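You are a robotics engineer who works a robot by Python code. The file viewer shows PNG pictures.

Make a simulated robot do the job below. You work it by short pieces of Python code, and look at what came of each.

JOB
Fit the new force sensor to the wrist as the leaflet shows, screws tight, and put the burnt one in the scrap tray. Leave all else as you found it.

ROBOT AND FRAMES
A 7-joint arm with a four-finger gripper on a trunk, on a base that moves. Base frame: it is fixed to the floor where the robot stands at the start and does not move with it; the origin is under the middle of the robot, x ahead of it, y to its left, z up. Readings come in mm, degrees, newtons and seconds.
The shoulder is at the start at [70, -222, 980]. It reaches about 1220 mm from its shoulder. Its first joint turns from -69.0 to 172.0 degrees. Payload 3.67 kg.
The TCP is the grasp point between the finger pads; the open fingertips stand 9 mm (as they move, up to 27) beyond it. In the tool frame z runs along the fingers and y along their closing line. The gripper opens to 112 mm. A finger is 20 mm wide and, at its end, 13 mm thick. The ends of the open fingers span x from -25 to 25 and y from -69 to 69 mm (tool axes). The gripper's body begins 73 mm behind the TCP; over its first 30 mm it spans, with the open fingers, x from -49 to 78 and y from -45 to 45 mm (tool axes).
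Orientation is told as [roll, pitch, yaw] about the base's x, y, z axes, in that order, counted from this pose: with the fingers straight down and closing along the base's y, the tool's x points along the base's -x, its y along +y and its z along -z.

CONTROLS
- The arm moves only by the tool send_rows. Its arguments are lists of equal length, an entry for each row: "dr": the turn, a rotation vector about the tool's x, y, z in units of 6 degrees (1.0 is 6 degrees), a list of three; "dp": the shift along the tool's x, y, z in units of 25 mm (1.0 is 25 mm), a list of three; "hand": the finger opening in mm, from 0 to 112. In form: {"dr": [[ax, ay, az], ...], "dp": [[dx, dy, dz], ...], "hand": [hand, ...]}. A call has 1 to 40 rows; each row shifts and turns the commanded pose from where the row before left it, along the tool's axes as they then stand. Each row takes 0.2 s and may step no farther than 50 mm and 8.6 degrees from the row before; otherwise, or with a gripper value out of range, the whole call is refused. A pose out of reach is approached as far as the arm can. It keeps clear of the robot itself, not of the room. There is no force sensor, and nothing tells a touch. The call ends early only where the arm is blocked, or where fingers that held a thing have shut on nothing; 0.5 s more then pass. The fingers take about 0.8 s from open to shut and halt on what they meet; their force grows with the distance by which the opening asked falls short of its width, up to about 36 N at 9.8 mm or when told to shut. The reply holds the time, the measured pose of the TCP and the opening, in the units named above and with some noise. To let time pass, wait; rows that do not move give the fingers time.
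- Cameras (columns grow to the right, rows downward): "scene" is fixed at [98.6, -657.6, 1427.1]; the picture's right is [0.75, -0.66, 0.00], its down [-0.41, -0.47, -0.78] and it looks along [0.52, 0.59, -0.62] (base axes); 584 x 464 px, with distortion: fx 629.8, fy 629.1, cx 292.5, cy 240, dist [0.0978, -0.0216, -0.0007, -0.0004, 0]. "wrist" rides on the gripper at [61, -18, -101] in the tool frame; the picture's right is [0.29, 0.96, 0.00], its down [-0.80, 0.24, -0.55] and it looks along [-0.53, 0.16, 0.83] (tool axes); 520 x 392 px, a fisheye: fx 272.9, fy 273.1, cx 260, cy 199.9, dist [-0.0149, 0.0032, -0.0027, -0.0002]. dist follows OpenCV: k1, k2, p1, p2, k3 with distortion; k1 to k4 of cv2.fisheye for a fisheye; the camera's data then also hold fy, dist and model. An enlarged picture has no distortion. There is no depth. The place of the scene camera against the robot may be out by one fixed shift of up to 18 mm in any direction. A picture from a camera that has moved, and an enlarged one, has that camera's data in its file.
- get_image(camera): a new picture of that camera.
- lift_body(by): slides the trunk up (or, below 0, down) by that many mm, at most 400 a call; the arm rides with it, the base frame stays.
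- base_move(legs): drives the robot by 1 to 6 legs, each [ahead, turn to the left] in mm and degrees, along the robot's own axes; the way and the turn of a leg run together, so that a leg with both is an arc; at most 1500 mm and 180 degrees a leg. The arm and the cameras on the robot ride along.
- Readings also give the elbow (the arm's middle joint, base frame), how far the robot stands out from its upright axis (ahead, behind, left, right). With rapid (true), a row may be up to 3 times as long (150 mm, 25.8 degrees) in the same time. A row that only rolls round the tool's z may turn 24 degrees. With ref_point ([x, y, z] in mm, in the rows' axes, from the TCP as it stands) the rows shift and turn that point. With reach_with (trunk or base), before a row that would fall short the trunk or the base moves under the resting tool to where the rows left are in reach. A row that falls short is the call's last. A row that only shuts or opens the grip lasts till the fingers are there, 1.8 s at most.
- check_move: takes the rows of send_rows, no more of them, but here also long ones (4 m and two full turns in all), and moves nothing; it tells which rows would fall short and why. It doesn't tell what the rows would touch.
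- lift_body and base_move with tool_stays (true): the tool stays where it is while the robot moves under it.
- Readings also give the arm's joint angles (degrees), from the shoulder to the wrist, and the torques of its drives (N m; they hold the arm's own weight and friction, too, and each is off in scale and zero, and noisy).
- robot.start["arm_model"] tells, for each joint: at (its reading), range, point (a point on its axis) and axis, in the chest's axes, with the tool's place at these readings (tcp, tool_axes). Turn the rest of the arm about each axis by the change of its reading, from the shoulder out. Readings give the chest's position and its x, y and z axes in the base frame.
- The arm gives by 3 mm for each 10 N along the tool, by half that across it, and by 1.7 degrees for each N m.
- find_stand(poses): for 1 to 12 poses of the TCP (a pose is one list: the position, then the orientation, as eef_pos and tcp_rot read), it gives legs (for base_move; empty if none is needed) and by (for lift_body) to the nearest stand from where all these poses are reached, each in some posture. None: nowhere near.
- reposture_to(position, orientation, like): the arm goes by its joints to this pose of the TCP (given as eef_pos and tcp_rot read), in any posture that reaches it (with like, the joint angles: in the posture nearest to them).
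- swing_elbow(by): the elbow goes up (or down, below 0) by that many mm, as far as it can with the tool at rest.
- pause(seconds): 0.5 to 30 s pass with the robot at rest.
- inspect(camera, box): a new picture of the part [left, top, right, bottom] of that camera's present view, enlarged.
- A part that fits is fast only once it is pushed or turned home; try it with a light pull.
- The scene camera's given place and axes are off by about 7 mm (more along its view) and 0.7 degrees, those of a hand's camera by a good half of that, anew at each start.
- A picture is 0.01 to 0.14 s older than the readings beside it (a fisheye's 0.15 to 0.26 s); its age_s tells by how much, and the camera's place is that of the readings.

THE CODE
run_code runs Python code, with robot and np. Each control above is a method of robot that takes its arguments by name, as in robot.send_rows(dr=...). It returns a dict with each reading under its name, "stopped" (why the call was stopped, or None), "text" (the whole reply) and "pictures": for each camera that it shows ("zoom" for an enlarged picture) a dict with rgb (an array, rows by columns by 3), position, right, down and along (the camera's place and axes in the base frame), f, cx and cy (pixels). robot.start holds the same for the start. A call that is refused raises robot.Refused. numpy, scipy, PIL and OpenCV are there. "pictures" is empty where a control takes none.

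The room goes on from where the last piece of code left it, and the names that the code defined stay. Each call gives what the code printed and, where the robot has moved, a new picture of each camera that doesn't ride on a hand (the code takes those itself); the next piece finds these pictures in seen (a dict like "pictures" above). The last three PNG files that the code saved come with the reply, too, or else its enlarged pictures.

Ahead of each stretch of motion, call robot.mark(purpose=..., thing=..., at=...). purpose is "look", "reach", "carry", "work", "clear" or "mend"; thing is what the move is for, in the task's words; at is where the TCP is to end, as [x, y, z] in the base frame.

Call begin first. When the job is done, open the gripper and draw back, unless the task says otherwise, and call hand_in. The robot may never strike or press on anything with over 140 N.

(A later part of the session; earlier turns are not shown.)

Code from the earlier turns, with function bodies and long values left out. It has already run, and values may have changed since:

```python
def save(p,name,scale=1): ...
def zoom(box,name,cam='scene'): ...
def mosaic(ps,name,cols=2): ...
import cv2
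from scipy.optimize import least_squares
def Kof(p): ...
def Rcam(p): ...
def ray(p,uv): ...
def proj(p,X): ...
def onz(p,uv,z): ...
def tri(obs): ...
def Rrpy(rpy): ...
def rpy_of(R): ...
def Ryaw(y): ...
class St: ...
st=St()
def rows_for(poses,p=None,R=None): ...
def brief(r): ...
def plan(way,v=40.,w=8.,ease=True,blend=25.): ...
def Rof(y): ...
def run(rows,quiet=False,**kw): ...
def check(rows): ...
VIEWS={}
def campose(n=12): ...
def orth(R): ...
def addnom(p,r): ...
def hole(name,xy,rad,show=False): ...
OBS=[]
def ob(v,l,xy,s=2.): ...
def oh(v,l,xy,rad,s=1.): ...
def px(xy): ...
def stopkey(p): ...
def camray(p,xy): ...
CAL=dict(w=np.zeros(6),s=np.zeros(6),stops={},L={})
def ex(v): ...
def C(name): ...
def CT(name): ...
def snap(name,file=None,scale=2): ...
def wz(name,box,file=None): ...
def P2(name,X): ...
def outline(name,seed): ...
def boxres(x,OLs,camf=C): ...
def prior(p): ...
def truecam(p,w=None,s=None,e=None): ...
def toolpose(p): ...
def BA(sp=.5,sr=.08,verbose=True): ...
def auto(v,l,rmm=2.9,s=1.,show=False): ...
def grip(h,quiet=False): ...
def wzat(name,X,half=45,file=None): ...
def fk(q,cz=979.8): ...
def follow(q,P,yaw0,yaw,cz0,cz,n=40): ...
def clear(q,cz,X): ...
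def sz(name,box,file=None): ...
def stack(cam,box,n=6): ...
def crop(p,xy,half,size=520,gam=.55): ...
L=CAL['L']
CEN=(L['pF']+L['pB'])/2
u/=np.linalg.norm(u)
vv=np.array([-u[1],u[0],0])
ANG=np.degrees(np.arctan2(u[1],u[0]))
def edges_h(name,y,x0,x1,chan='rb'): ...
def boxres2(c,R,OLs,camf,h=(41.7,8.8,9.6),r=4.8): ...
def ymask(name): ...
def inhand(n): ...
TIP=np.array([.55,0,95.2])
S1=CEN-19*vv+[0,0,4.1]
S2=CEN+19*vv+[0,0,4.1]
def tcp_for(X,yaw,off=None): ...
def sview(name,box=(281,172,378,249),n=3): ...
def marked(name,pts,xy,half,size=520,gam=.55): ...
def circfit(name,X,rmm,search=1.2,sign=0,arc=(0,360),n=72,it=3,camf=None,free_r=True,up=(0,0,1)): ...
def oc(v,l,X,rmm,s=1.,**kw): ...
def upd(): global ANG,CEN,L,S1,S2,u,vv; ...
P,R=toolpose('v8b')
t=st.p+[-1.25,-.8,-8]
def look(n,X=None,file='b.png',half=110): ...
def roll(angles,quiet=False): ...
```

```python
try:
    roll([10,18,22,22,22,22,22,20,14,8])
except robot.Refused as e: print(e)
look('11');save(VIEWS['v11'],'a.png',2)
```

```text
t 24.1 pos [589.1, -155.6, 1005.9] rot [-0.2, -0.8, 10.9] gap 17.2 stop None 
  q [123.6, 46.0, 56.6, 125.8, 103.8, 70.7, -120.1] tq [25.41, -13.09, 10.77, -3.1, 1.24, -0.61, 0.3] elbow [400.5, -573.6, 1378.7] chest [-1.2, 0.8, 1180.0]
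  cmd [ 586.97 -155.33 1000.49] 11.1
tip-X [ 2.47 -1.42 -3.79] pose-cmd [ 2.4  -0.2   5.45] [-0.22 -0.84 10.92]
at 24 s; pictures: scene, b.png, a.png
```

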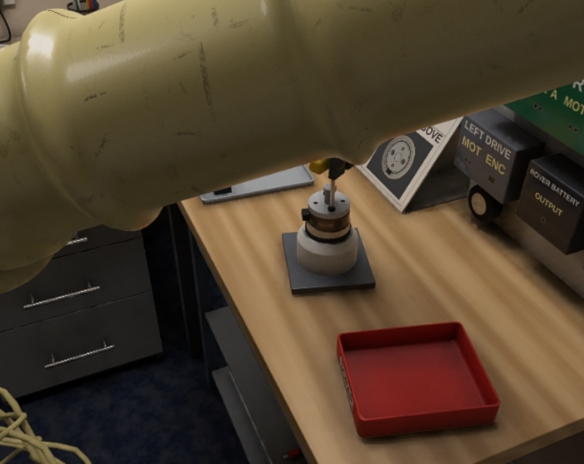

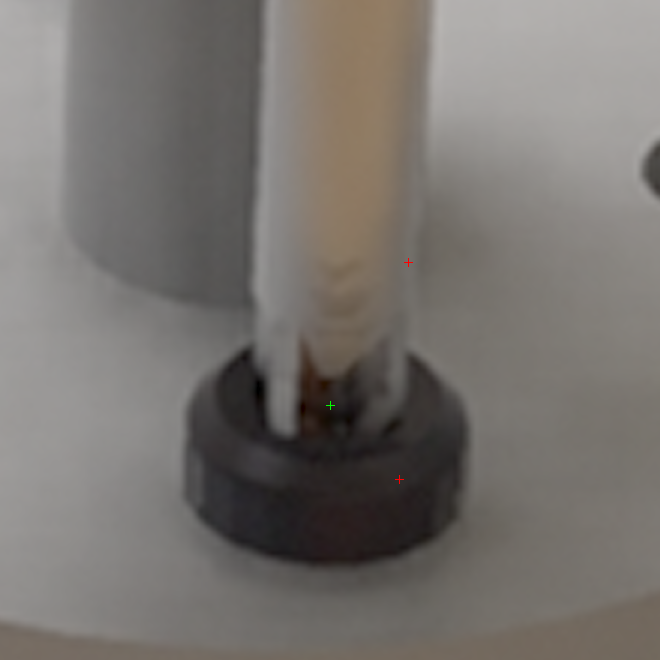

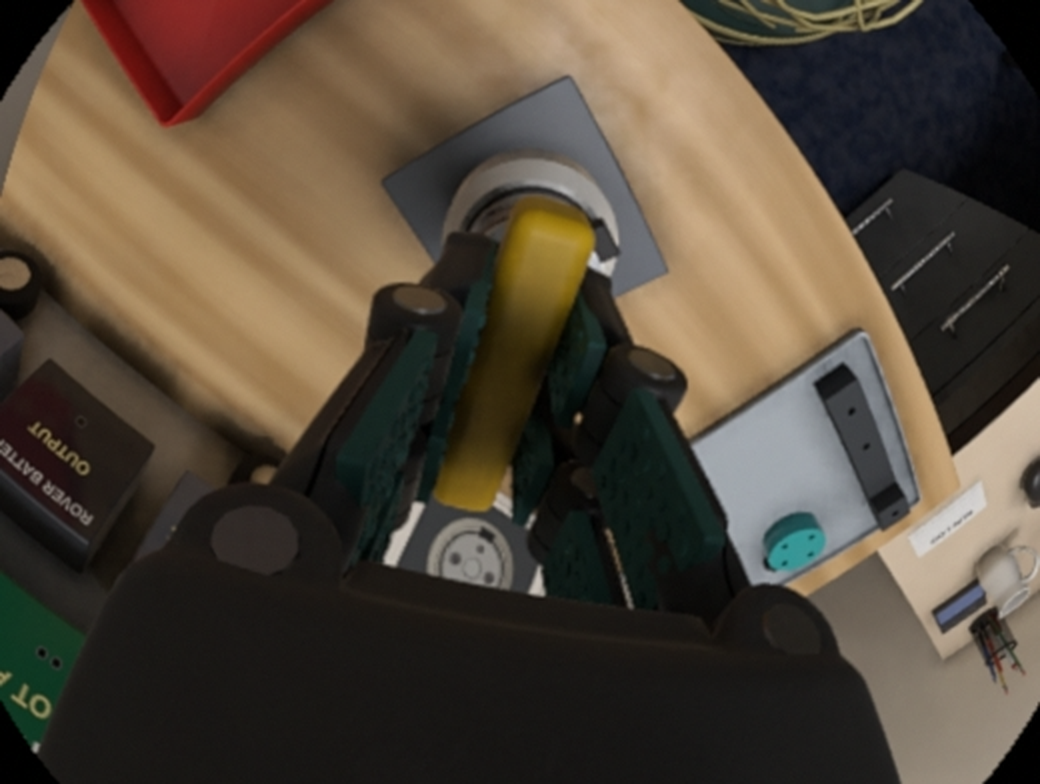

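```python
wz('v11a',[165,50,335,285],'a.png'); inhand('v11a')
wzat('v11b',(L['h1']+L['hD'])/2,50,'b.png'); wzat('v11c',(L['nO']+L['nP'])/2,44); wz('v11d',[180,25,345,165],'c.png')
for l in ('h1','h2','hD'): auto('v11b',l)
for l in ('nP','nL','nO','nR'): auto('v11c',l)
```

```text
v11a [-0.46  0.07  7.83  1.59 -0.1 ] 0.14923747130203163
v11b h1 [345.3 336.9] off mm 3.0
v11b h2 [280.  223.3] off mm 2.19
Traceback (most recent call last):
  File "code33", line 3, in <module>
    for l in ('h1','h2','hD'): auto('v11b',l)
                               ~~~~^^^^^^^^^^
  File "code19", line 4, in auto
    h=hole(v,e,rad); h=hole(v,h,rad); ob(v,l,h,s)
  File "code14", line 19, in hole
    (ex,ey),(a,b),_=cv2.fitEllipse(cs[0]); res=(2*((ex+.5)/k+x0),2*((ey+.5)/k+y0))
                                   ~~^^^
IndexError: list index out of range
at 24 s; pictures: a.png, b.png, c.png
```

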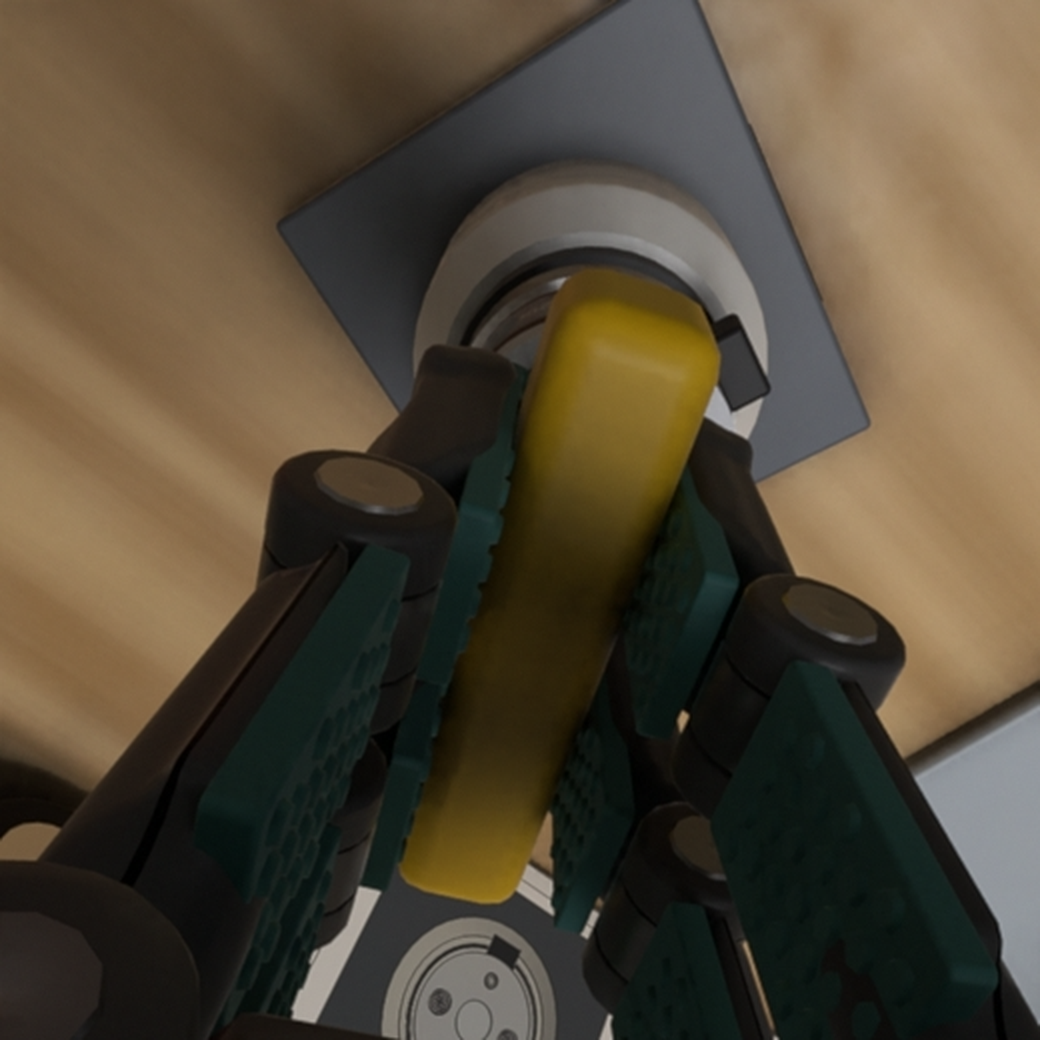

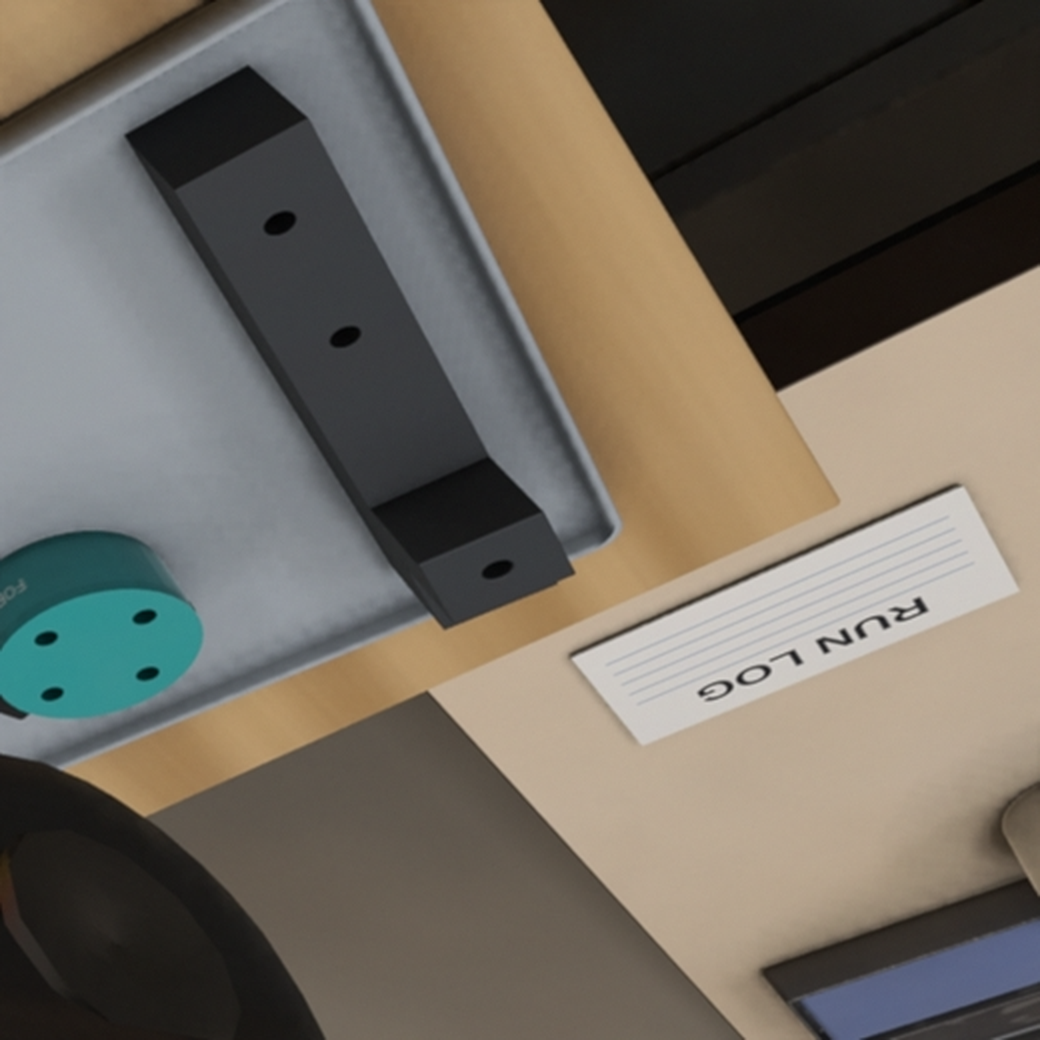

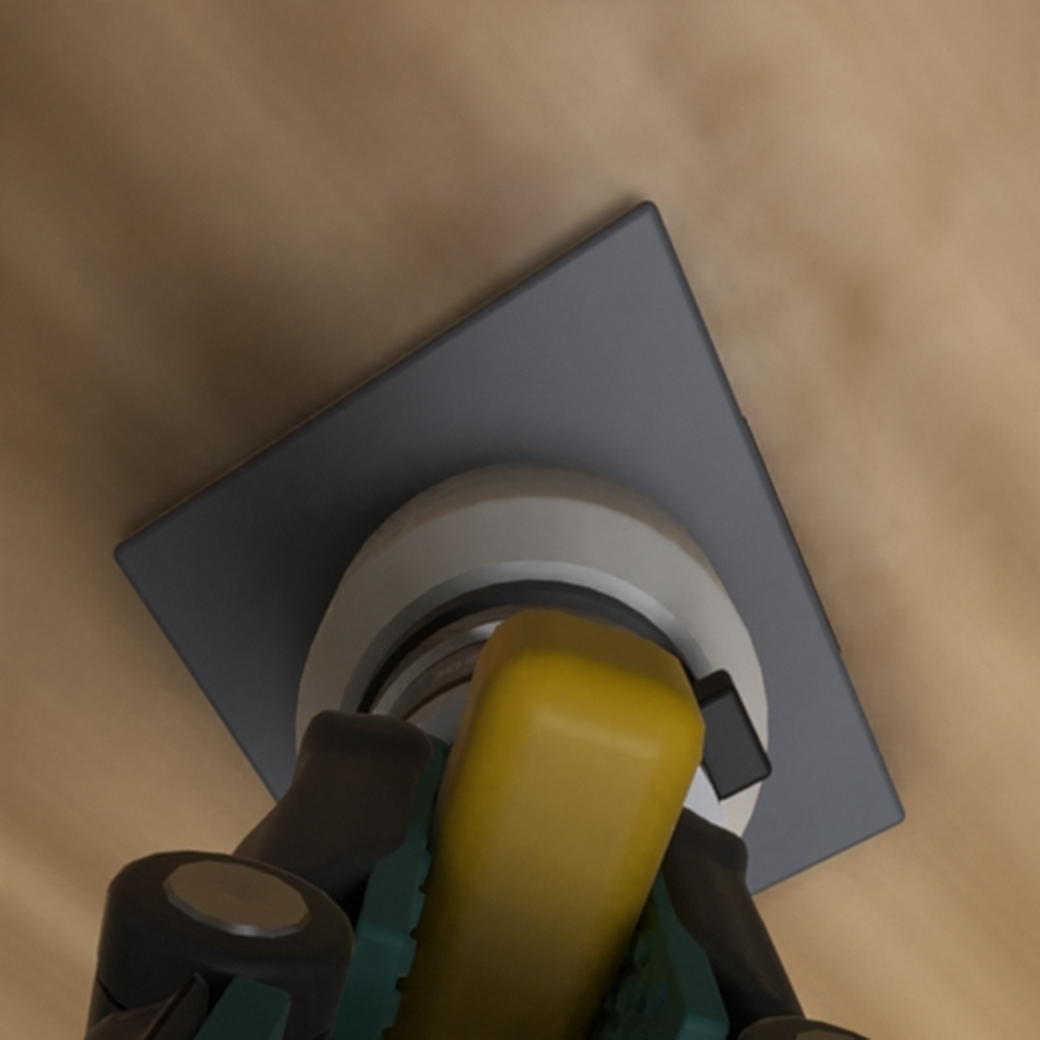

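```python
oh('v11b','hD',(497,569),16)
for l,xy in (('nO',(144,616)),('nL',(148,673)),('nR',(46,638)),('nP',(52,693))): oh('v11b',l,xy,12)
ob('v11d','bs3',(651,203),4);ob('v11d','bs4',(115,552),4);ob('v11d','bs1',(904,818),4)
BA(verbose=['pF','pB','h1','h2']); upd()
for n in ('v8b','v11b'):
    P,R=toolpose(n); print(P+R@TIP-S1, R.T@(S1-P))
for n in ('v4a','v5a','v6a','v11a'): inhand(n)
def shaft(name,ys,c0,slope):
    out=[]
    for y in ys:
        c=int(c0+(y-ys[0])*slope); l,r_=edges_h(name,y,c-36,c+36); out.append((y,round(l,1),round(r_,1),round((l+r_)/2,1)))
    return np.array(out)
mosaic([crop(n,(610,300),200,520,.7) for n in ('s9','s10','s11')],'a.png',3)
print(P2('s11',[S1,S1+[0,0,20],S1+[0,0,40]]))
for n in ('s8','s9','s10','s11'): print(n,shaft(n,[120,160,200,300,360],620,-.03).tolist())
```

```text
v11b (497, 569) [497.5 569.5] 15.4 32.4
v11b (144, 616) [144.7 617. ] 12.9 23.7
v11b (148, 673) [147.8 673.9] 12.2 23.0
v11b (46, 638) [ 46.3 638.6] 12.8 22.9
v11b (52, 693) [ 52.5 694.2] 12.3 22.3
cost 42.9 n 109 w [ 2.83  1.75 -3.68 -0.17  0.07 -0.34] +- [0.5  0.25 0.91 0.06 0.08 0.08] 
s [ -5.33  14.8  -19.72   0.05  -0.4   -0.72] +- [1.81 1.56 2.47 0.1  0.09 0.1 ] g [24.69  4.91 34.61 22.37]
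v1a rd [ 0.06 -0.14 -0.02] [ 0.04 -0.02  0.  ] cam [-0.45  0.88  0.11] [-0.03 -0.    0.04] cmd [ 1.26  0.46 -1.12] [-0.02  0.11  0.  ]
v2b rd [ 0.97 -1.12  0.44] [ 0.03  0.04 -0.21] cam [ 0.59  1.13 -0.62] [ 0.01 -0.04 -0.16] cmd [ 1.07 -0.32 -0.36] [ 0.1  -0.32 -0.1 ]
v4b rd [ 0.34 -1.02  0.39] [ 0.04 -0.06 -0.01] cam [-1.02  0.81  0.04] [-0.04  0.02 -0.05] cmd [-0.51 -0.79  0.25] [-0.   -0.15 -0.02]
v6b rd [-0.67 -0.08 -0.94] [ 0.03 -0.03  0.05] cam [-1.02  0.74  0.49] [ 0.01  0.18 -0.06] cmd [-0.72 -0.44 -0.67] [-0.   -0.12  0.03]
v7a rd [ 0.59 -0.79  0.24] [-0.14 -0.07 -0.01] cam [-0.22  1.16 -0.63] [ 0.13  0.05 -0.07] cmd [-0.41  0.11  0.54] [-0.04  0.21 -0.11]
v8b rd [ 0.69 -0.76 -0.17] [-0.07 -0.02 -0.05] cam [-1.21  1.91  0.2 ] [ 0.07  0.04 -0.01] cmd [-1.39 -1.39 -0.18] [ 0.16 -0.05 -0.05]
v11b rd [-0.11 -0.36  0.12] [ 0.03 -0.01  0.66] cam [ 0.54 -0.18  0.23] [ 0.01 -0.13  0.71] cmd [-2.25 -0.09 -5.29] [0.08 0.81 0.86]
h2 [596.14 126.45 826.96] [0.29 0.32 0.89]
h1 [613.15 167.91 826.99] [0.31 0.36 0.89]
pF [ 582.91 -128.18  910.53] [0.41 0.38 0.92]
pB [ 614.41 -149.24  910.56] [0.42 0.38 0.92]
[ 598.66 -138.71  910.55] -33.76139262156971
[0.89 1.   2.82] [ 0.37  1.32 98.02]
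[ 1.92 -0.97 -4.06] [ 2.21  1.28 91.11]
v4a [-1.1  -1.34  8.31  0.06 -0.38] 0.11577612705890757
v5a [-0.49 -0.02  8.33  0.8  -0.04] 0.16723082062529757
v6a [-0.54  0.05  8.27  0.6  -0.21] 0.1489824989063557
v11a [-0.39  0.08  7.67  1.67 -0.13] 0.14883370230463297
[[610.56 424.91]
 [618.52 277.5 ]
 [626.72 125.65]]
s8 [[120.0, 592.8, 646.7, 619.8], [160.0, 592.5, 645.0, 618.8], [200.0, 590.8, 643.0, 616.9], [300.0, 586.9, 644.7, 615.8], [360.0, 585.0, 639.3, 612.1]]
s9 [[120.0, 592.5, 646.0, 619.2], [160.0, 591.1, 644.6, 617.8], [200.0, 589.7, 642.7, 616.2], [300.0, 585.7, 644.6, 615.1], [360.0, 583.9, 641.9, 612.9]]
s10 [[120.0, 592.8, 646.7, 619.7], [160.0, 591.6, 644.7, 618.2], [200.0, 592.9, 644.7, 618.8], [300.0, 586.8, 644.7, 615.7], [360.0, 585.1, 635.2, 610.1]]
s11 [[120.0, 597.7, 651.5, 624.6], [160.0, 596.5, 649.3, 622.9], [200.0, 594.9, 648.2, 621.6], [300.0, 588.9, 644.9, 616.9], [360.0, 586.0, 641.7, 613.8]]
at 24 s; pictures: a.png
```

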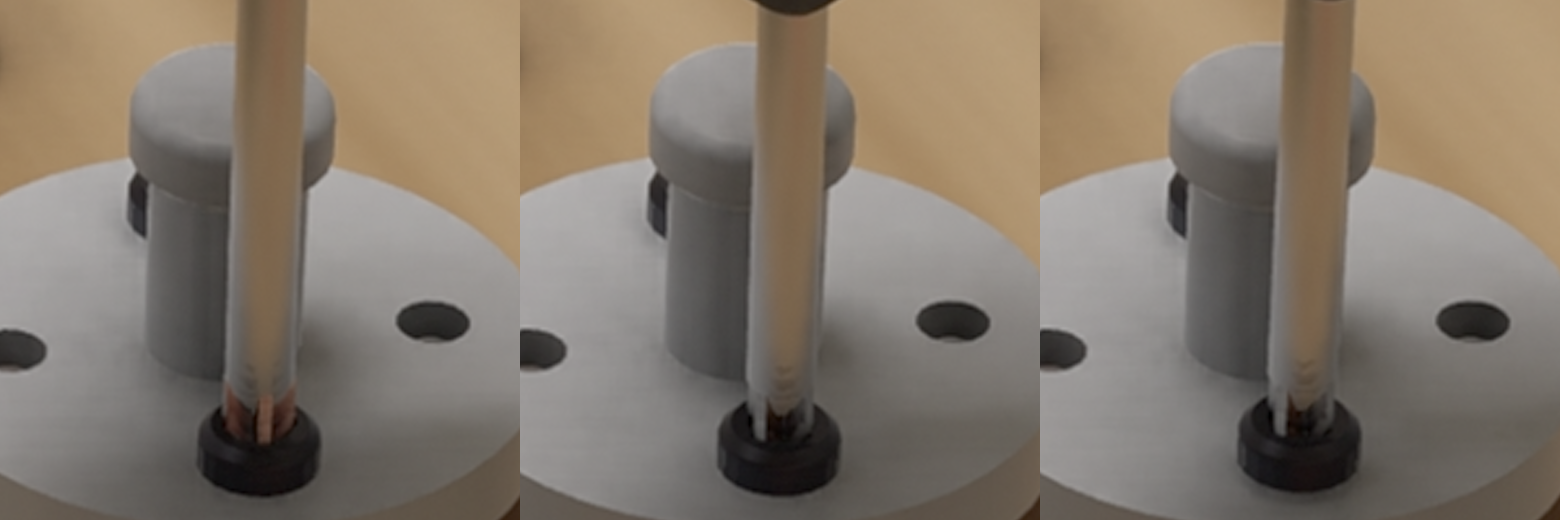

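```python
def helix(dyaw,dpos,n=None,w=8.4):
    n=n or int(np.ceil(abs(dyaw)/w)); X=st.p+st.R@[TIP[0],TIP[1],0]; rows=[]
    for i in range(1,n+1):
        y=st.yaw+dyaw*i/n; rows.append((X+np.array(dpos)*i/n-Rof(y)@[TIP[0],TIP[1],0],y,st.hand))
    return rows
run(helix(45,[-.6,0,2.8]))
run([(st.p+[0,0,5],st.yaw,0),(st.p+[0,0,9],st.yaw,0)])
a=look('12',file=None); wz('v12a',[165,50,335,285]); inhand('v12a')
roll([-12,-22]+[-23.5]*9+[-18,-9.5])
b=look('13',file=None); wz('v13a',[165,50,335,285]); wz('v13b',[185,62,272,149]); mosaic([a,b],'b.png')
```

```text
t 25.7 pos [588.8, -155.1, 1006.0] rot [-0.4, -0.5, 55.9] gap 17.2 stop None 
  q [121.2, 47.1, 59.6, 125.8, 103.0, 72.7, -164.7] tq [29.13, -11.71, 13.02, -2.72, 0.98, 0.11, 0.24] elbow [400.9, -579.1, 1359.4] chest [-0.7, 0.5, 1179.8]
  cmd [ 586.13 -154.98 1003.29] 56.1
t 26.4 pos [586.3, -154.3, 1011.8] rot [0.1, 0.1, 56.0] gap 17.2 stop None 
  q [121.6, 47.0, 59.9, 125.4, 104.3, 73.4, -165.1] tq [33.05, -11.49, 15.86, -5.84, 0.02, -0.43, 0.1] elbow [400.9, -581.0, 1360.3] chest [0.4, 0.0, 1181.2]
  cmd [ 586.13 -154.98 1012.29] 56.1
tip-X [-1.75 -0.25  2.36] pose-cmd [ 0.64  0.71 -0.08] [ 0.05  0.05 55.98]
v12a [-0.68  0.04  8.14  1.88 -0.27] 0.15340665836870357
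t 29.4 pos [587.0, -157.2, 1012.6] rot [0.2, -0.2, 143.0] gap 17.2 stop None 
  q [143.7, 29.6, 30.8, 125.6, 121.6, 49.2, 96.1] tq [31.27, -10.92, 11.33, -9.31, -0.05, -0.36, 0.13] elbow [368.2, -461.4, 1534.6] chest [0.3, -0.3, 1181.5]
  cmd [ 585.39 -155.1  1012.29] -216.9
tip-X [-1.19 -1.84  2.6 ] pose-cmd [ 1.46 -0.97  0.15] [  0.11  -0.2  142.95]
at 29 s; pictures: scene, b.png
```

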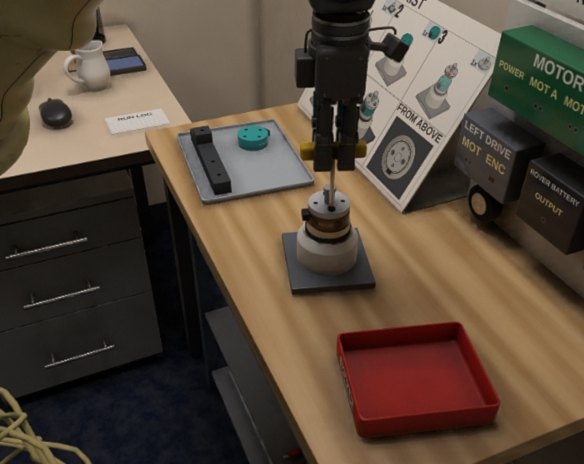

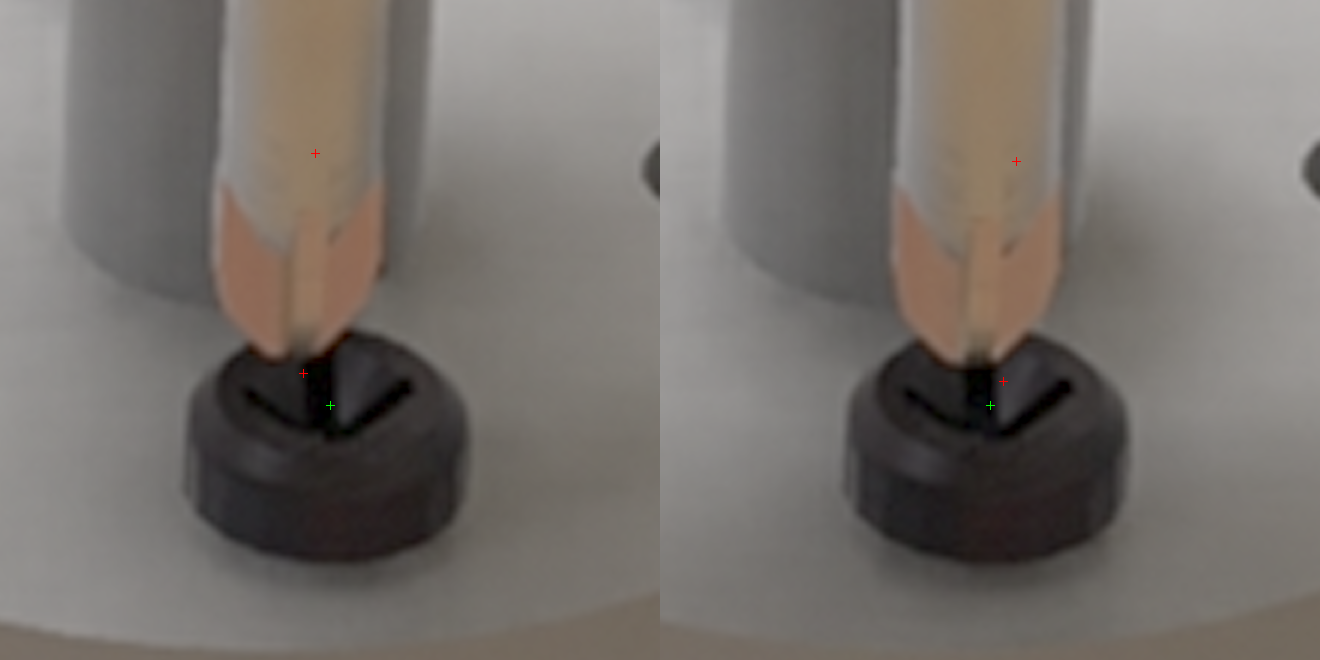

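```python
def findhole(v,X,rmm=2.9,maxoff=5.):
    """template search for a dark disc at X, then refine"""
    q=C(v); g=VIEWS[v]['rgb'].astype(np.float32).mean(2); a=np.linspace(0,2*np.pi,40)
    poly=proj(q,np.array(X)+rmm*np.c_[np.cos(a),np.sin(a),0*a]); c=proj(q,X); rad=np.linalg.norm(poly-c,axis=1).max(); n=int(rad*1.5)+2
    T=np.full((2*n+1,2*n+1),255,np.uint8); cv2.fillPoly(T,[np.round((poly-c+n)*16).astype(np.int32)],0,cv2.LINE_AA,4)
    m=int(rad/rmm*maxoff)+n; x0,y0=max(0,int(c[0])-m),max(0,int(c[1])-m); sub=g[y0:int(c[1])+m+1,x0:int(c[0])+m+1]
    Rr=cv2.matchTemplate(sub,T.astype(np.float32),cv2.TM_CCOEFF_NORMED); _,mx,_,loc=cv2.minMaxLoc(Rr)
    if mx<.6: raise ValueError('no hole')
    h=(np.array([loc[0]+x0+n,loc[1]+y0+n])+.5)*2; return np.array(hole(v,h,rad*2))
SR=np.array([.1,.1,.35])
def locate(obs,show=True):
    """obs: (view, X, xy2, sigma_mm)"""
    p=VIEWS[obs[0][0]]; rays=[camray(VIEWS[v],xy) for v,X,xy,s in obs]
    def f(e):
        o,R=truecam(p,e=e); out=[e[:3]/.6,e[3:]/SR]
        for (v,X,xy,s),ry in zip(obs,rays):
            d=(X-o)@R; n=np.linalg.norm(d); out.append((d/n-ry)*n/s)
        return np.concatenate(out)
    so=least_squares(f,np.zeros(6),loss='soft_l1',f_scale=2.); CAL['stops'][stopkey(p)]=so.x
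    if show: print('locate',so.x,'cost',round(so.cost,1),'n',len(obs))
    return toolpose(p)
def rackobs(n,keep=False,names=('h1','h2','hD')):
    obs=[]
    try:
        wzat('v'+n+'r',L['h1'],46)
    except Exception as e: return obs
    for l in names:
        try:
            xy=findhole('v'+n+'r',L[l]); obs.append(('v'+n+'r',L[l],xy,.2))
            if keep: ob('v'+n+'r',l,xy,1.)
        except Exception as e: pass
    return obs
BA(sr=SR,verbose=['pF','pB']); upd()
c=circfit('v13b',L['pB'],3.27,search=1.8,sign=1); print(c)
P,R=locate([('v13b',L['pB'],c[3],.08)]+rackobs('13',True)); ob('v13b','pB',c[3],1)
print(P-st.p,rpy_of(R),P+R@TIP-S1)
def tipobs(n,xy,X,half=110,size=660):
    xy=np.array(xy)*2*half/size-half+P2('s'+n,X)-[0,25]; return xy
def tipray(n,xy2,v=None):
    P,R=toolpose(v or 'v'+n); q=C('s'+n); o=R.T@(q['position']-P); d=R.T@ray(q,px(xy2))
    return [o+d*(z-o[2])/d[2] for z in (94,94.5,95)]
print(tipray('8',np.array([452,396])*220/880-110+[609,400]))
print(tipray('12',tipobs('12',(297,351),S1)))
print(tipray('13',tipobs('13',(975-660,357),S1)))
inhand('v13a');
```

```text
cost 25.8 n 109 w [ 3.01  1.76 -4.1  -0.17  0.09 -0.29] +- [0.52 0.28 0.93 0.07 0.09 0.11] 
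s [ -4.67  14.12 -18.69   0.02  -0.44  -0.73] +- [1.91 1.66 2.51 0.1  0.1  0.11] g [24.76  4.92 34.72 22.38]
v1a rd [-0.01 -0.21 -0.07] [ 0.04 -0.02 -0.11] cam [-0.51  0.81  0.05] [-0.03 -0.   -0.08] cmd [ 1.19  0.39 -1.17] [-0.02  0.11 -0.11]
v2b rd [ 1.11 -1.05  0.37] [ 0.03  0.05 -0.39] cam [ 0.73  1.21 -0.68] [ 0.   -0.03 -0.34] cmd [ 1.21 -0.25 -0.43] [ 0.1  -0.31 -0.29]
v4b rd [ 0.4  -1.02  0.4 ] [ 0.04 -0.08 -0.17] cam [-0.96  0.81  0.06] [-0.03 -0.   -0.21] cmd [-0.45 -0.79  0.27] [ 0.   -0.18 -0.18]
v6b rd [-0.55 -0.1  -0.91] [ 0.04 -0.   -0.07] cam [-0.91  0.72  0.52] [ 0.02  0.2  -0.18] cmd [-0.6  -0.46 -0.64] [ 0.01 -0.09 -0.09]
v7a rd [ 0.52 -0.72  0.29] [-0.14 -0.08 -0.11] cam [-0.28  1.22 -0.59] [ 0.13  0.03 -0.17] cmd [-0.48  0.18  0.59] [-0.03  0.2  -0.21]
v8b rd [ 0.56 -0.7  -0.16] [-0.06 -0.01 -0.17] cam [-1.34  1.97  0.21] [ 0.07  0.05 -0.13] cmd [-1.52 -1.32 -0.17] [ 0.16 -0.03 -0.17]
v11b rd [-0.03 -0.5   0.15] [ 0.04 -0.03  0.68] cam [ 0.62 -0.31  0.26] [ 0.02 -0.15  0.73] cmd [-2.17 -0.22 -5.26] [0.09 0.79 0.89]
pF [ 583.23 -128.31  910.81] [0.43 0.39 0.93]
pB [ 614.76 -149.36  910.82] [0.45 0.39 0.93]
[ 599.   -138.83  910.81] -33.720681214155874
(array([ 614.79, -150.1 ,  910.82]), np.float64(1.11249713199691), 0.12105425554114835, array([599.99, 446.66]))
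locate [ 0.29 -0.48  1.16  0.27 -0.    1.21] cost 11.3 n 4
[ 1.75 -1.45  1.31] [ -0.12  -0.36 144.16] [-1.24 -1.73  3.49]
[array([ 0.86, -0.39, 94.  ]), array([ 1.  , -1.09, 94.5 ]), array([ 1.15, -1.8 , 95.  ])]
[array([ 0.27, -0.11, 94.  ]), array([-0.43, -0.25, 94.5 ]), array([-1.12, -0.39, 95.  ])]
[array([-0.7 ,  1.29, 94.  ]), array([-0.58,  0.6 , 94.5 ]), array([-0.46, -0.1 , 95.  ])]
v13a [-0.45  0.17  8.21 -1.17  0.12] 0.21576111462921288
at 29 s; pictures: 155_zoom.png
```

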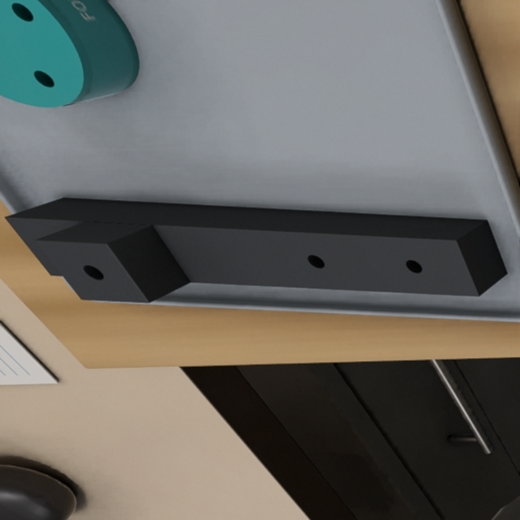

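```python
OBS[:]=[o for o in OBS if not o[0].startswith('v13')]
def settle():
    st.last=robot.pause(seconds=.5); print('rest',st.last['eef_pos'],st.last['tcp_rot'],st.last['finger_gap'])
def ringfind(v,X,rmm,sign=1,maxoff=3.,arc=(0,360),camf=None):
    """grid search for a level circle edge of known radius, then refine"""
    q=(camf or C)(v); g=np.sqrt(cv2.GaussianBlur(VIEWS[v]['rgb'].astype(np.float32),(0,0),1.).mean(2)+4)
    a=np.radians(np.linspace(*arc,36,endpoint=False)); U=np.c_[np.cos(a),np.sin(a),0*a]; s=np.arange(-maxoff,maxoff+.01,.15)
    G=np.array([[i,j,0] for i in s for j in s])+X; val=[]
    for dr in (.3,-.3):
        uv=proj(q,(G[:,None]+U*(rmm+dr)).reshape(-1,3)).reshape(len(G),36,2).astype(np.float32); val.append(cv2.remap(g,uv[...,0],uv[...,1],cv2.INTER_LINEAR))
    d=(val[0]-val[1]); d=np.abs(d) if sign==0 else d*sign
    sc=(np.sign(d)*np.sqrt(np.abs(d))).mean(1); return circfit(v,G[sc.argmax()],rmm,search=.5,sign=sign,arc=arc,camf=camf)
settle(); b=look('14'); wz('v14b',[185,62,272,149],'a.png'); wz('v14a',[165,50,335,285])
c=ringfind('v14b',L['pB'],3.27); print(c)
P,R=locate([('v14b',L['pB'],c[3],.08)]+rackobs('14',True)); ob('v14b','pB',c[3],1)
print(P-st.p,rpy_of(R),P+R@TIP-S1); inhand('v14a');
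```

```text
rest [587.1, -157.0, 1012.6] [0.2, -0.2, 143.1] 17.2
tip-X [-1.45 -1.54  2.32] pose-cmd [ 1.54 -0.8   0.15] [  0.11  -0.2  143.07]
(array([ 615.22, -151.13,  910.82]), np.float64(3.264611182616274), 0.029921702572124342, array([614.11, 435.46]))
locate [-0.38  1.36  0.4   0.12 -0.01  0.24] cost 3.6 n 4
[1.16 0.56 0.55] [  0.01  -0.26 143.31] [-1.81  0.02  2.73]
v14a [-0.33  0.02  8.   -1.    0.17] 0.23694918896123915
at 30 s; pictures: scene, b.png, a.png
```

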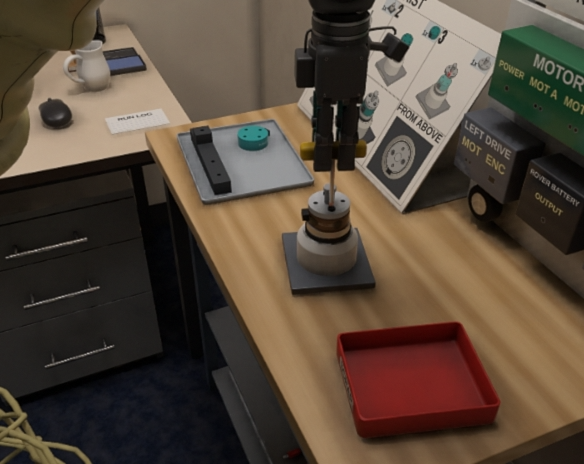

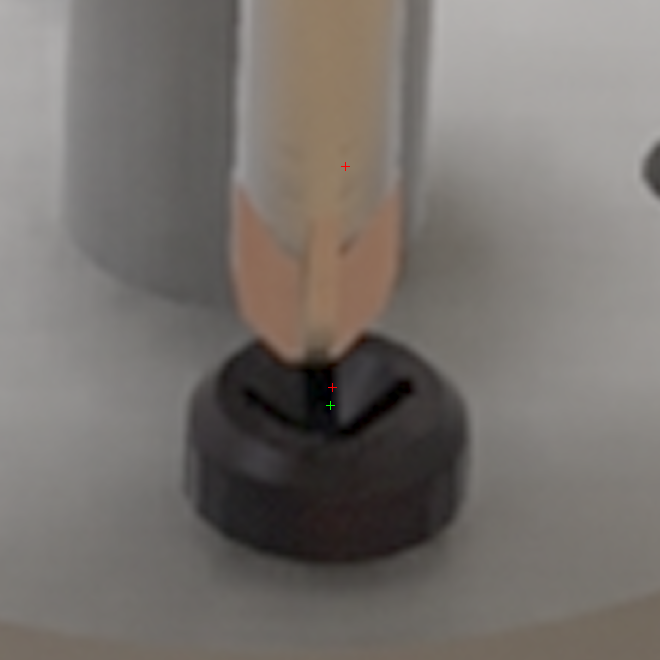

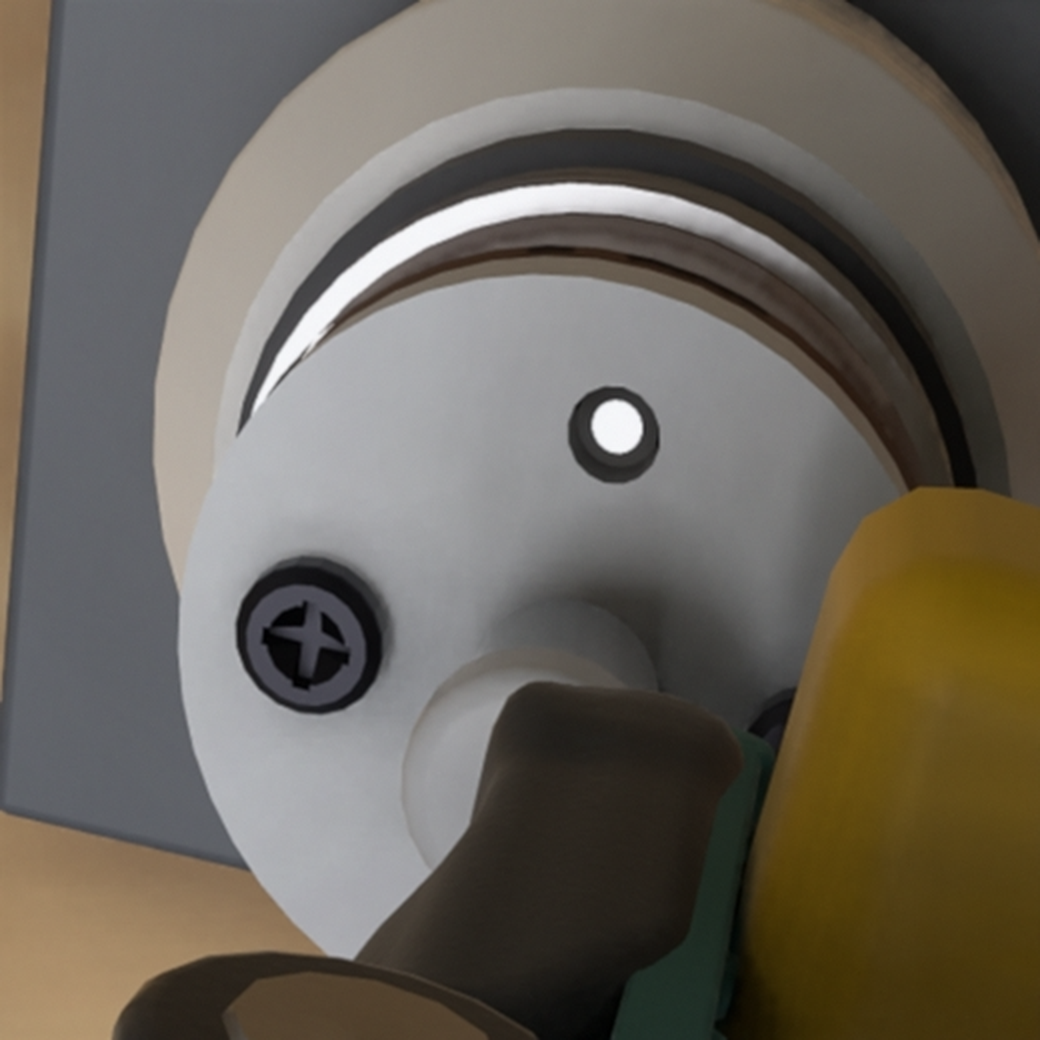

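```python
BA(sr=SR,verbose=False); upd()
print(tipray('14',tipobs('14',(313,354),S1),'v14b'))
TIP=np.array([1.1,0,94.2]); P,R=toolpose('v14b'); d=P+R@TIP-S1; print(d)
def seat(dxy,zc):
    t=np.r_[st.p[:2]+dxy,zc]; return run([(np.r_[t[:2],st.p[2]-1.5],st.yaw,0),(t+[0,0,3],st.yaw,0),(t,st.yaw,0)])
r=seat(-d[:2],1003.6)
a=look('15',file=None)
CCW=[8,16,22]+[23]*8+[21,14,8]; print(sum(CCW))
if r['eef_pos'][2]<1006.8:
    roll(CCW); b=look('16',file=None); mosaic([a,b],'b.png')
else: mosaic([a],'b.png')
```

```text
cost 29.1 n 113 w [ 3.02  1.8  -4.1  -0.15  0.08 -0.32] +- [0.51 0.27 0.93 0.07 0.09 0.11] 
s [ -4.71  13.08 -18.68   0.02  -0.47  -0.73] +- [1.86 1.62 2.49 0.1  0.1  0.1 ] g [24.76  4.92 34.72 22.38]
[ 599.08 -139.24  910.52] -33.72856100170084
[array([ 0.83,  1.28, 94.  ]), array([ 0.94,  0.57, 94.5 ]), array([ 1.04, -0.13, 95.  ])]
[-1.33 -0.39  3.88]
t 30.8 pos [587.9, -154.4, 1005.7] rot [0.2, 0.0, 143.1] gap 17.2 stop None 
  q [143.1, 29.1, 30.6, 125.4, 121.0, 48.6, 96.4] tq [29.0, -11.38, 9.89, -7.22, 0.17, -0.97, 0.19] elbow [373.5, -456.8, 1532.5] chest [-0.1, -0.2, 1181.7]
  cmd [ 586.72 -154.71 1003.6 ] -216.9
tip-X [-0.14  0.72 -2.7 ] pose-cmd [1.   1.2  2.52] [  0.15  -0.05 143.17]
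273
t 34.1 pos [590.7, -155.6, 1007.4] rot [0.0, -0.1, 55.9] gap 17.2 stop None 
  q [120.9, 47.0, 60.0, 125.2, 103.8, 73.2, -165.2] tq [30.48, -12.74, 13.82, -5.53, -0.17, -0.26, 0.17] elbow [405.9, -580.3, 1358.4] chest [-0.5, -1.5, 1179.9]
  cmd [ 588.21 -154.46 1003.6 ] 56.1
tip-X [ 1.07 -0.34 -1.49] pose-cmd [ 1.86 -0.22  3.74] [-0.   -0.15 55.93]
at 34 s; pictures: scene, b.png
```

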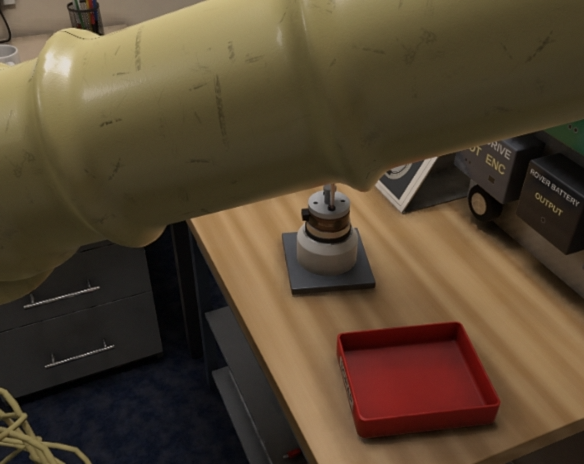

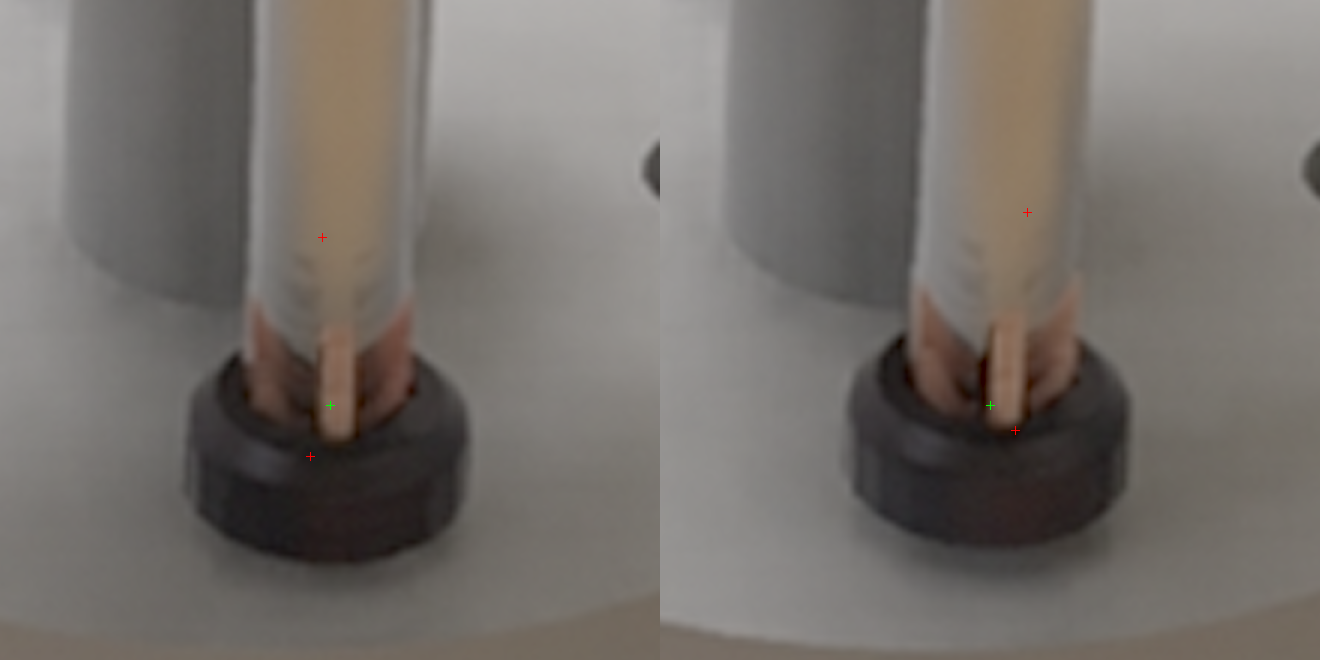

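```python
def headrise(n,X=None,ref='sA2',cols=(600,616),ys=(440,490)):
    out=[]
    for k in (ref,n):
        a=cv2.resize(VIEWS[k]['rgb'].astype(np.float32).mean(2),None,fx=2,fy=2,interpolation=cv2.INTER_CUBIC)[ys[0]:ys[1],cols[0]:cols[1]].mean(1)
        g=np.diff(a); i=np.argmax(g); w=g[i-2:i+3].clip(0)**2; out.append((w*np.arange(i-2,i+3)).sum()/w.sum())
    return (out[0]-out[1])/7.3
print([round(headrise(n),2) for n in ('s9','s10','s11','s12','s14','s15','s16')])
e1=(L['lf2']-L['lf1']); e1/=np.linalg.norm(e1); e2=L['lf3']-L['lf2']; e2-=e1*(e2@e1); e2/=np.linalg.norm(e2)
def rect(name,x0,x1,y0,y1,k):
    xs=np.arange(x0,x1,1/k); ys=np.arange(y1,y0,-1/k); G=L['lf1']+xs[None,:,None]*e1+ys[:,None,None]*e2
    uv=proj(C(name),G.reshape(-1,3)).reshape(len(ys),len(xs),2).astype(np.float32)
    return dict(rgb=cv2.remap(VIEWS[name]['rgb'].astype(np.float32),uv[...,0],uv[...,1],cv2.INTER_CUBIC).clip(0,255))
save(rect('v2d',85,135,85,135,16),'a.png'); save(rect('v2d',10,120,0,115,8),'b.png')
```

```text
[np.float64(-0.03), np.float64(0.02), np.float64(0.43), np.float64(0.59), np.float64(0.53), np.float64(0.53), np.float64(1.28)]
at 34 s; pictures: a.png, b.png
```

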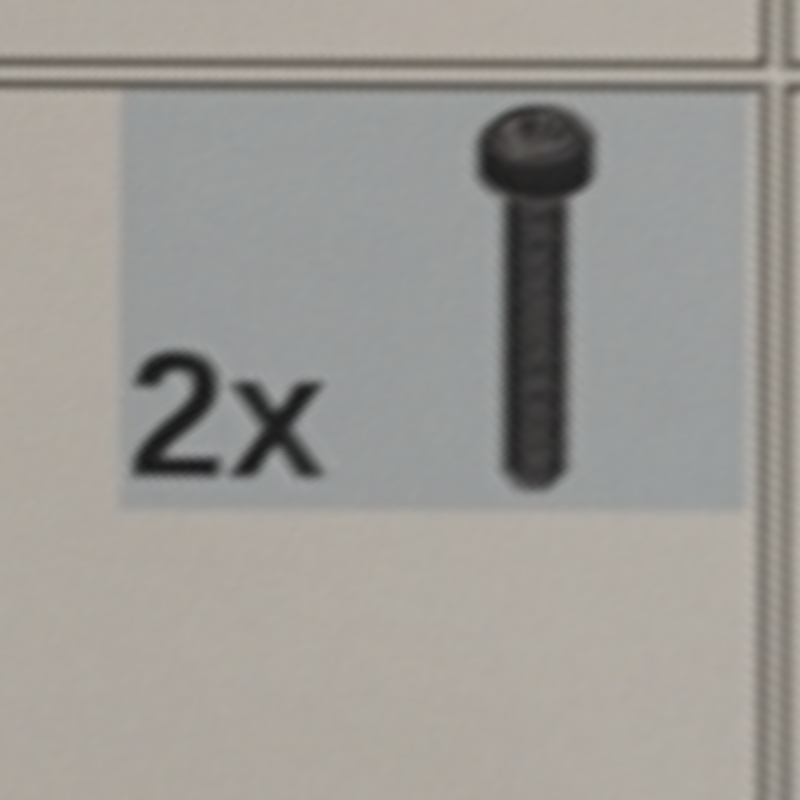

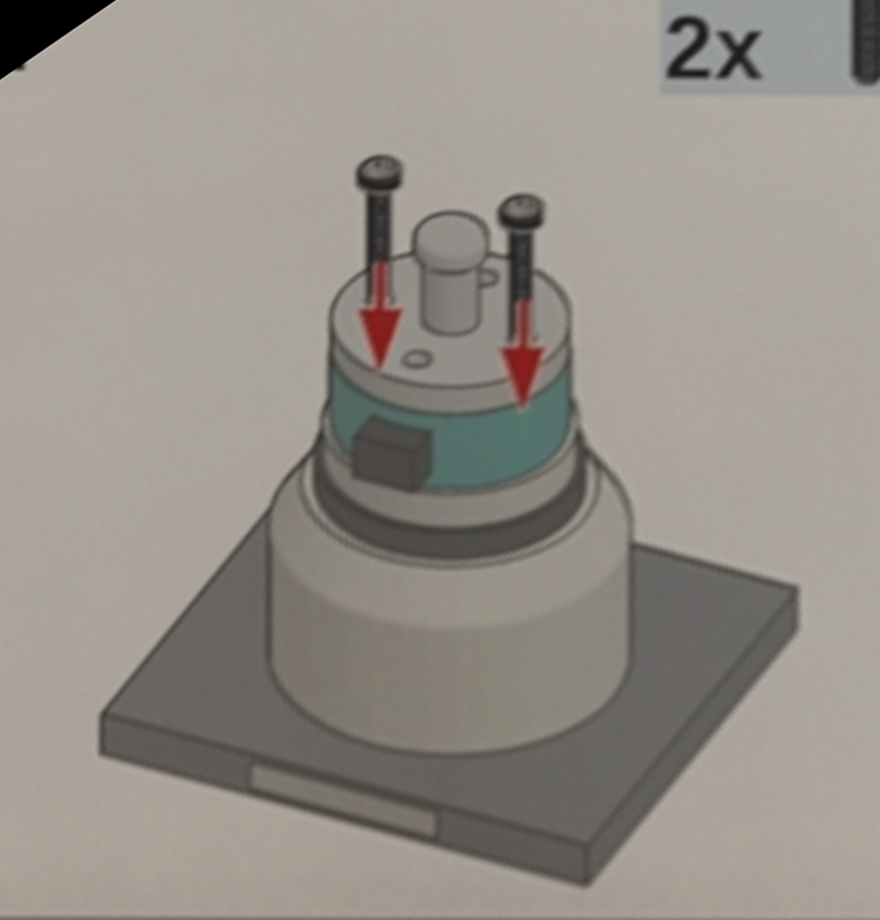

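```python
def seq(steps,quiet=True):
    """steps: (dyaw, world shift) about the bit's axis"""
    ref=np.array([TIP[0],TIP[1],0.]); X=st.p+st.R@ref; y=st.yaw; dr=[];dp=[]
    for a,d in steps:
        d=np.array([0,0,d] if np.isscalar(d) else d,float); dp.append((Rof(y).T@d/25).tolist()); dr.append([0,0,-a/6]); y+=a; X=X+d
    r=robot.send_rows(dr=dr,dp=dp,hand=[st.hand]*len(dr),ref_point=ref.tolist())
    st.yaw=y; st.R=Rof(y); st.p=X-st.R@ref; st.last=r
    if r['stopped']: print('STOPPED',r['text']); raise RuntimeError('stopped')
    if not quiet: brief(r)
    return r
BACK=[10,20]+[23.5]*9+[21,10.5]; print(sum(BACK))
LOG=[]; NN=[16]
def nxt(): NN[0]+=1; return str(NN[0])
def rewind(sign,dz,dxy=(0,0),lift=9.5):
    return seq([(0,5),(0,[dxy[0],dxy[1],lift-5])]+[(-sign*a,0) for a in BACK]+[(0,-2.5),(0,-3.5),(0,-(lift-6)+dz)])
def short(r): print('  t',r['time'],r['eef_pos'],r['tcp_rot'],'dz',round(r['eef_pos'][2]-st.p[2],1),'q7',r['joint angles'][6],'tq',r['joint torques'])
tiles=[]
for k in range(2):
    r=rewind(1,.75); short(r); n=nxt(); tiles.append(look(n,file=None)); h0=headrise('s'+n)
    if r['eef_pos'][2]-st.p[2]>3.4: print('not seated'); break
    r=seq([(a,0) for a in CCW]); short(r); n=nxt(); tiles.append(look(n,file=None)); h1=headrise('s'+n); print('rise',h0,h1)
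    if h1-h0<.45: break
mosaic(tiles,'b.png')
```

```text
273.0
  t 38.2 [587.9, -154.7, 1006.4] [-0.2, -0.2, 143.1] dz 2.0 q7 95.6 tq [28.5, -11.66, 8.79, -7.86, 0.02, -0.48, 0.07]
tip-X [ 0.61  0.47 -2.09] pose-cmd [1.57 0.3  2.38] [ -0.23  -0.2  143.1 ]
  t 41.6 [589.8, -155.3, 1007.0] [-0.2, 0.0, 55.9] dz 2.6 q7 -165.2 tq [28.75, -12.41, 12.8, -4.75, 0.28, -0.68, 0.21]
tip-X [ 1.07 -0.46 -0.99] pose-cmd [ 1.75 -0.04  3.47] [-0.16 -0.03 55.93]
rise 1.2973977186753076 1.4923207823698608
at 42 s; pictures: scene, b.png
```

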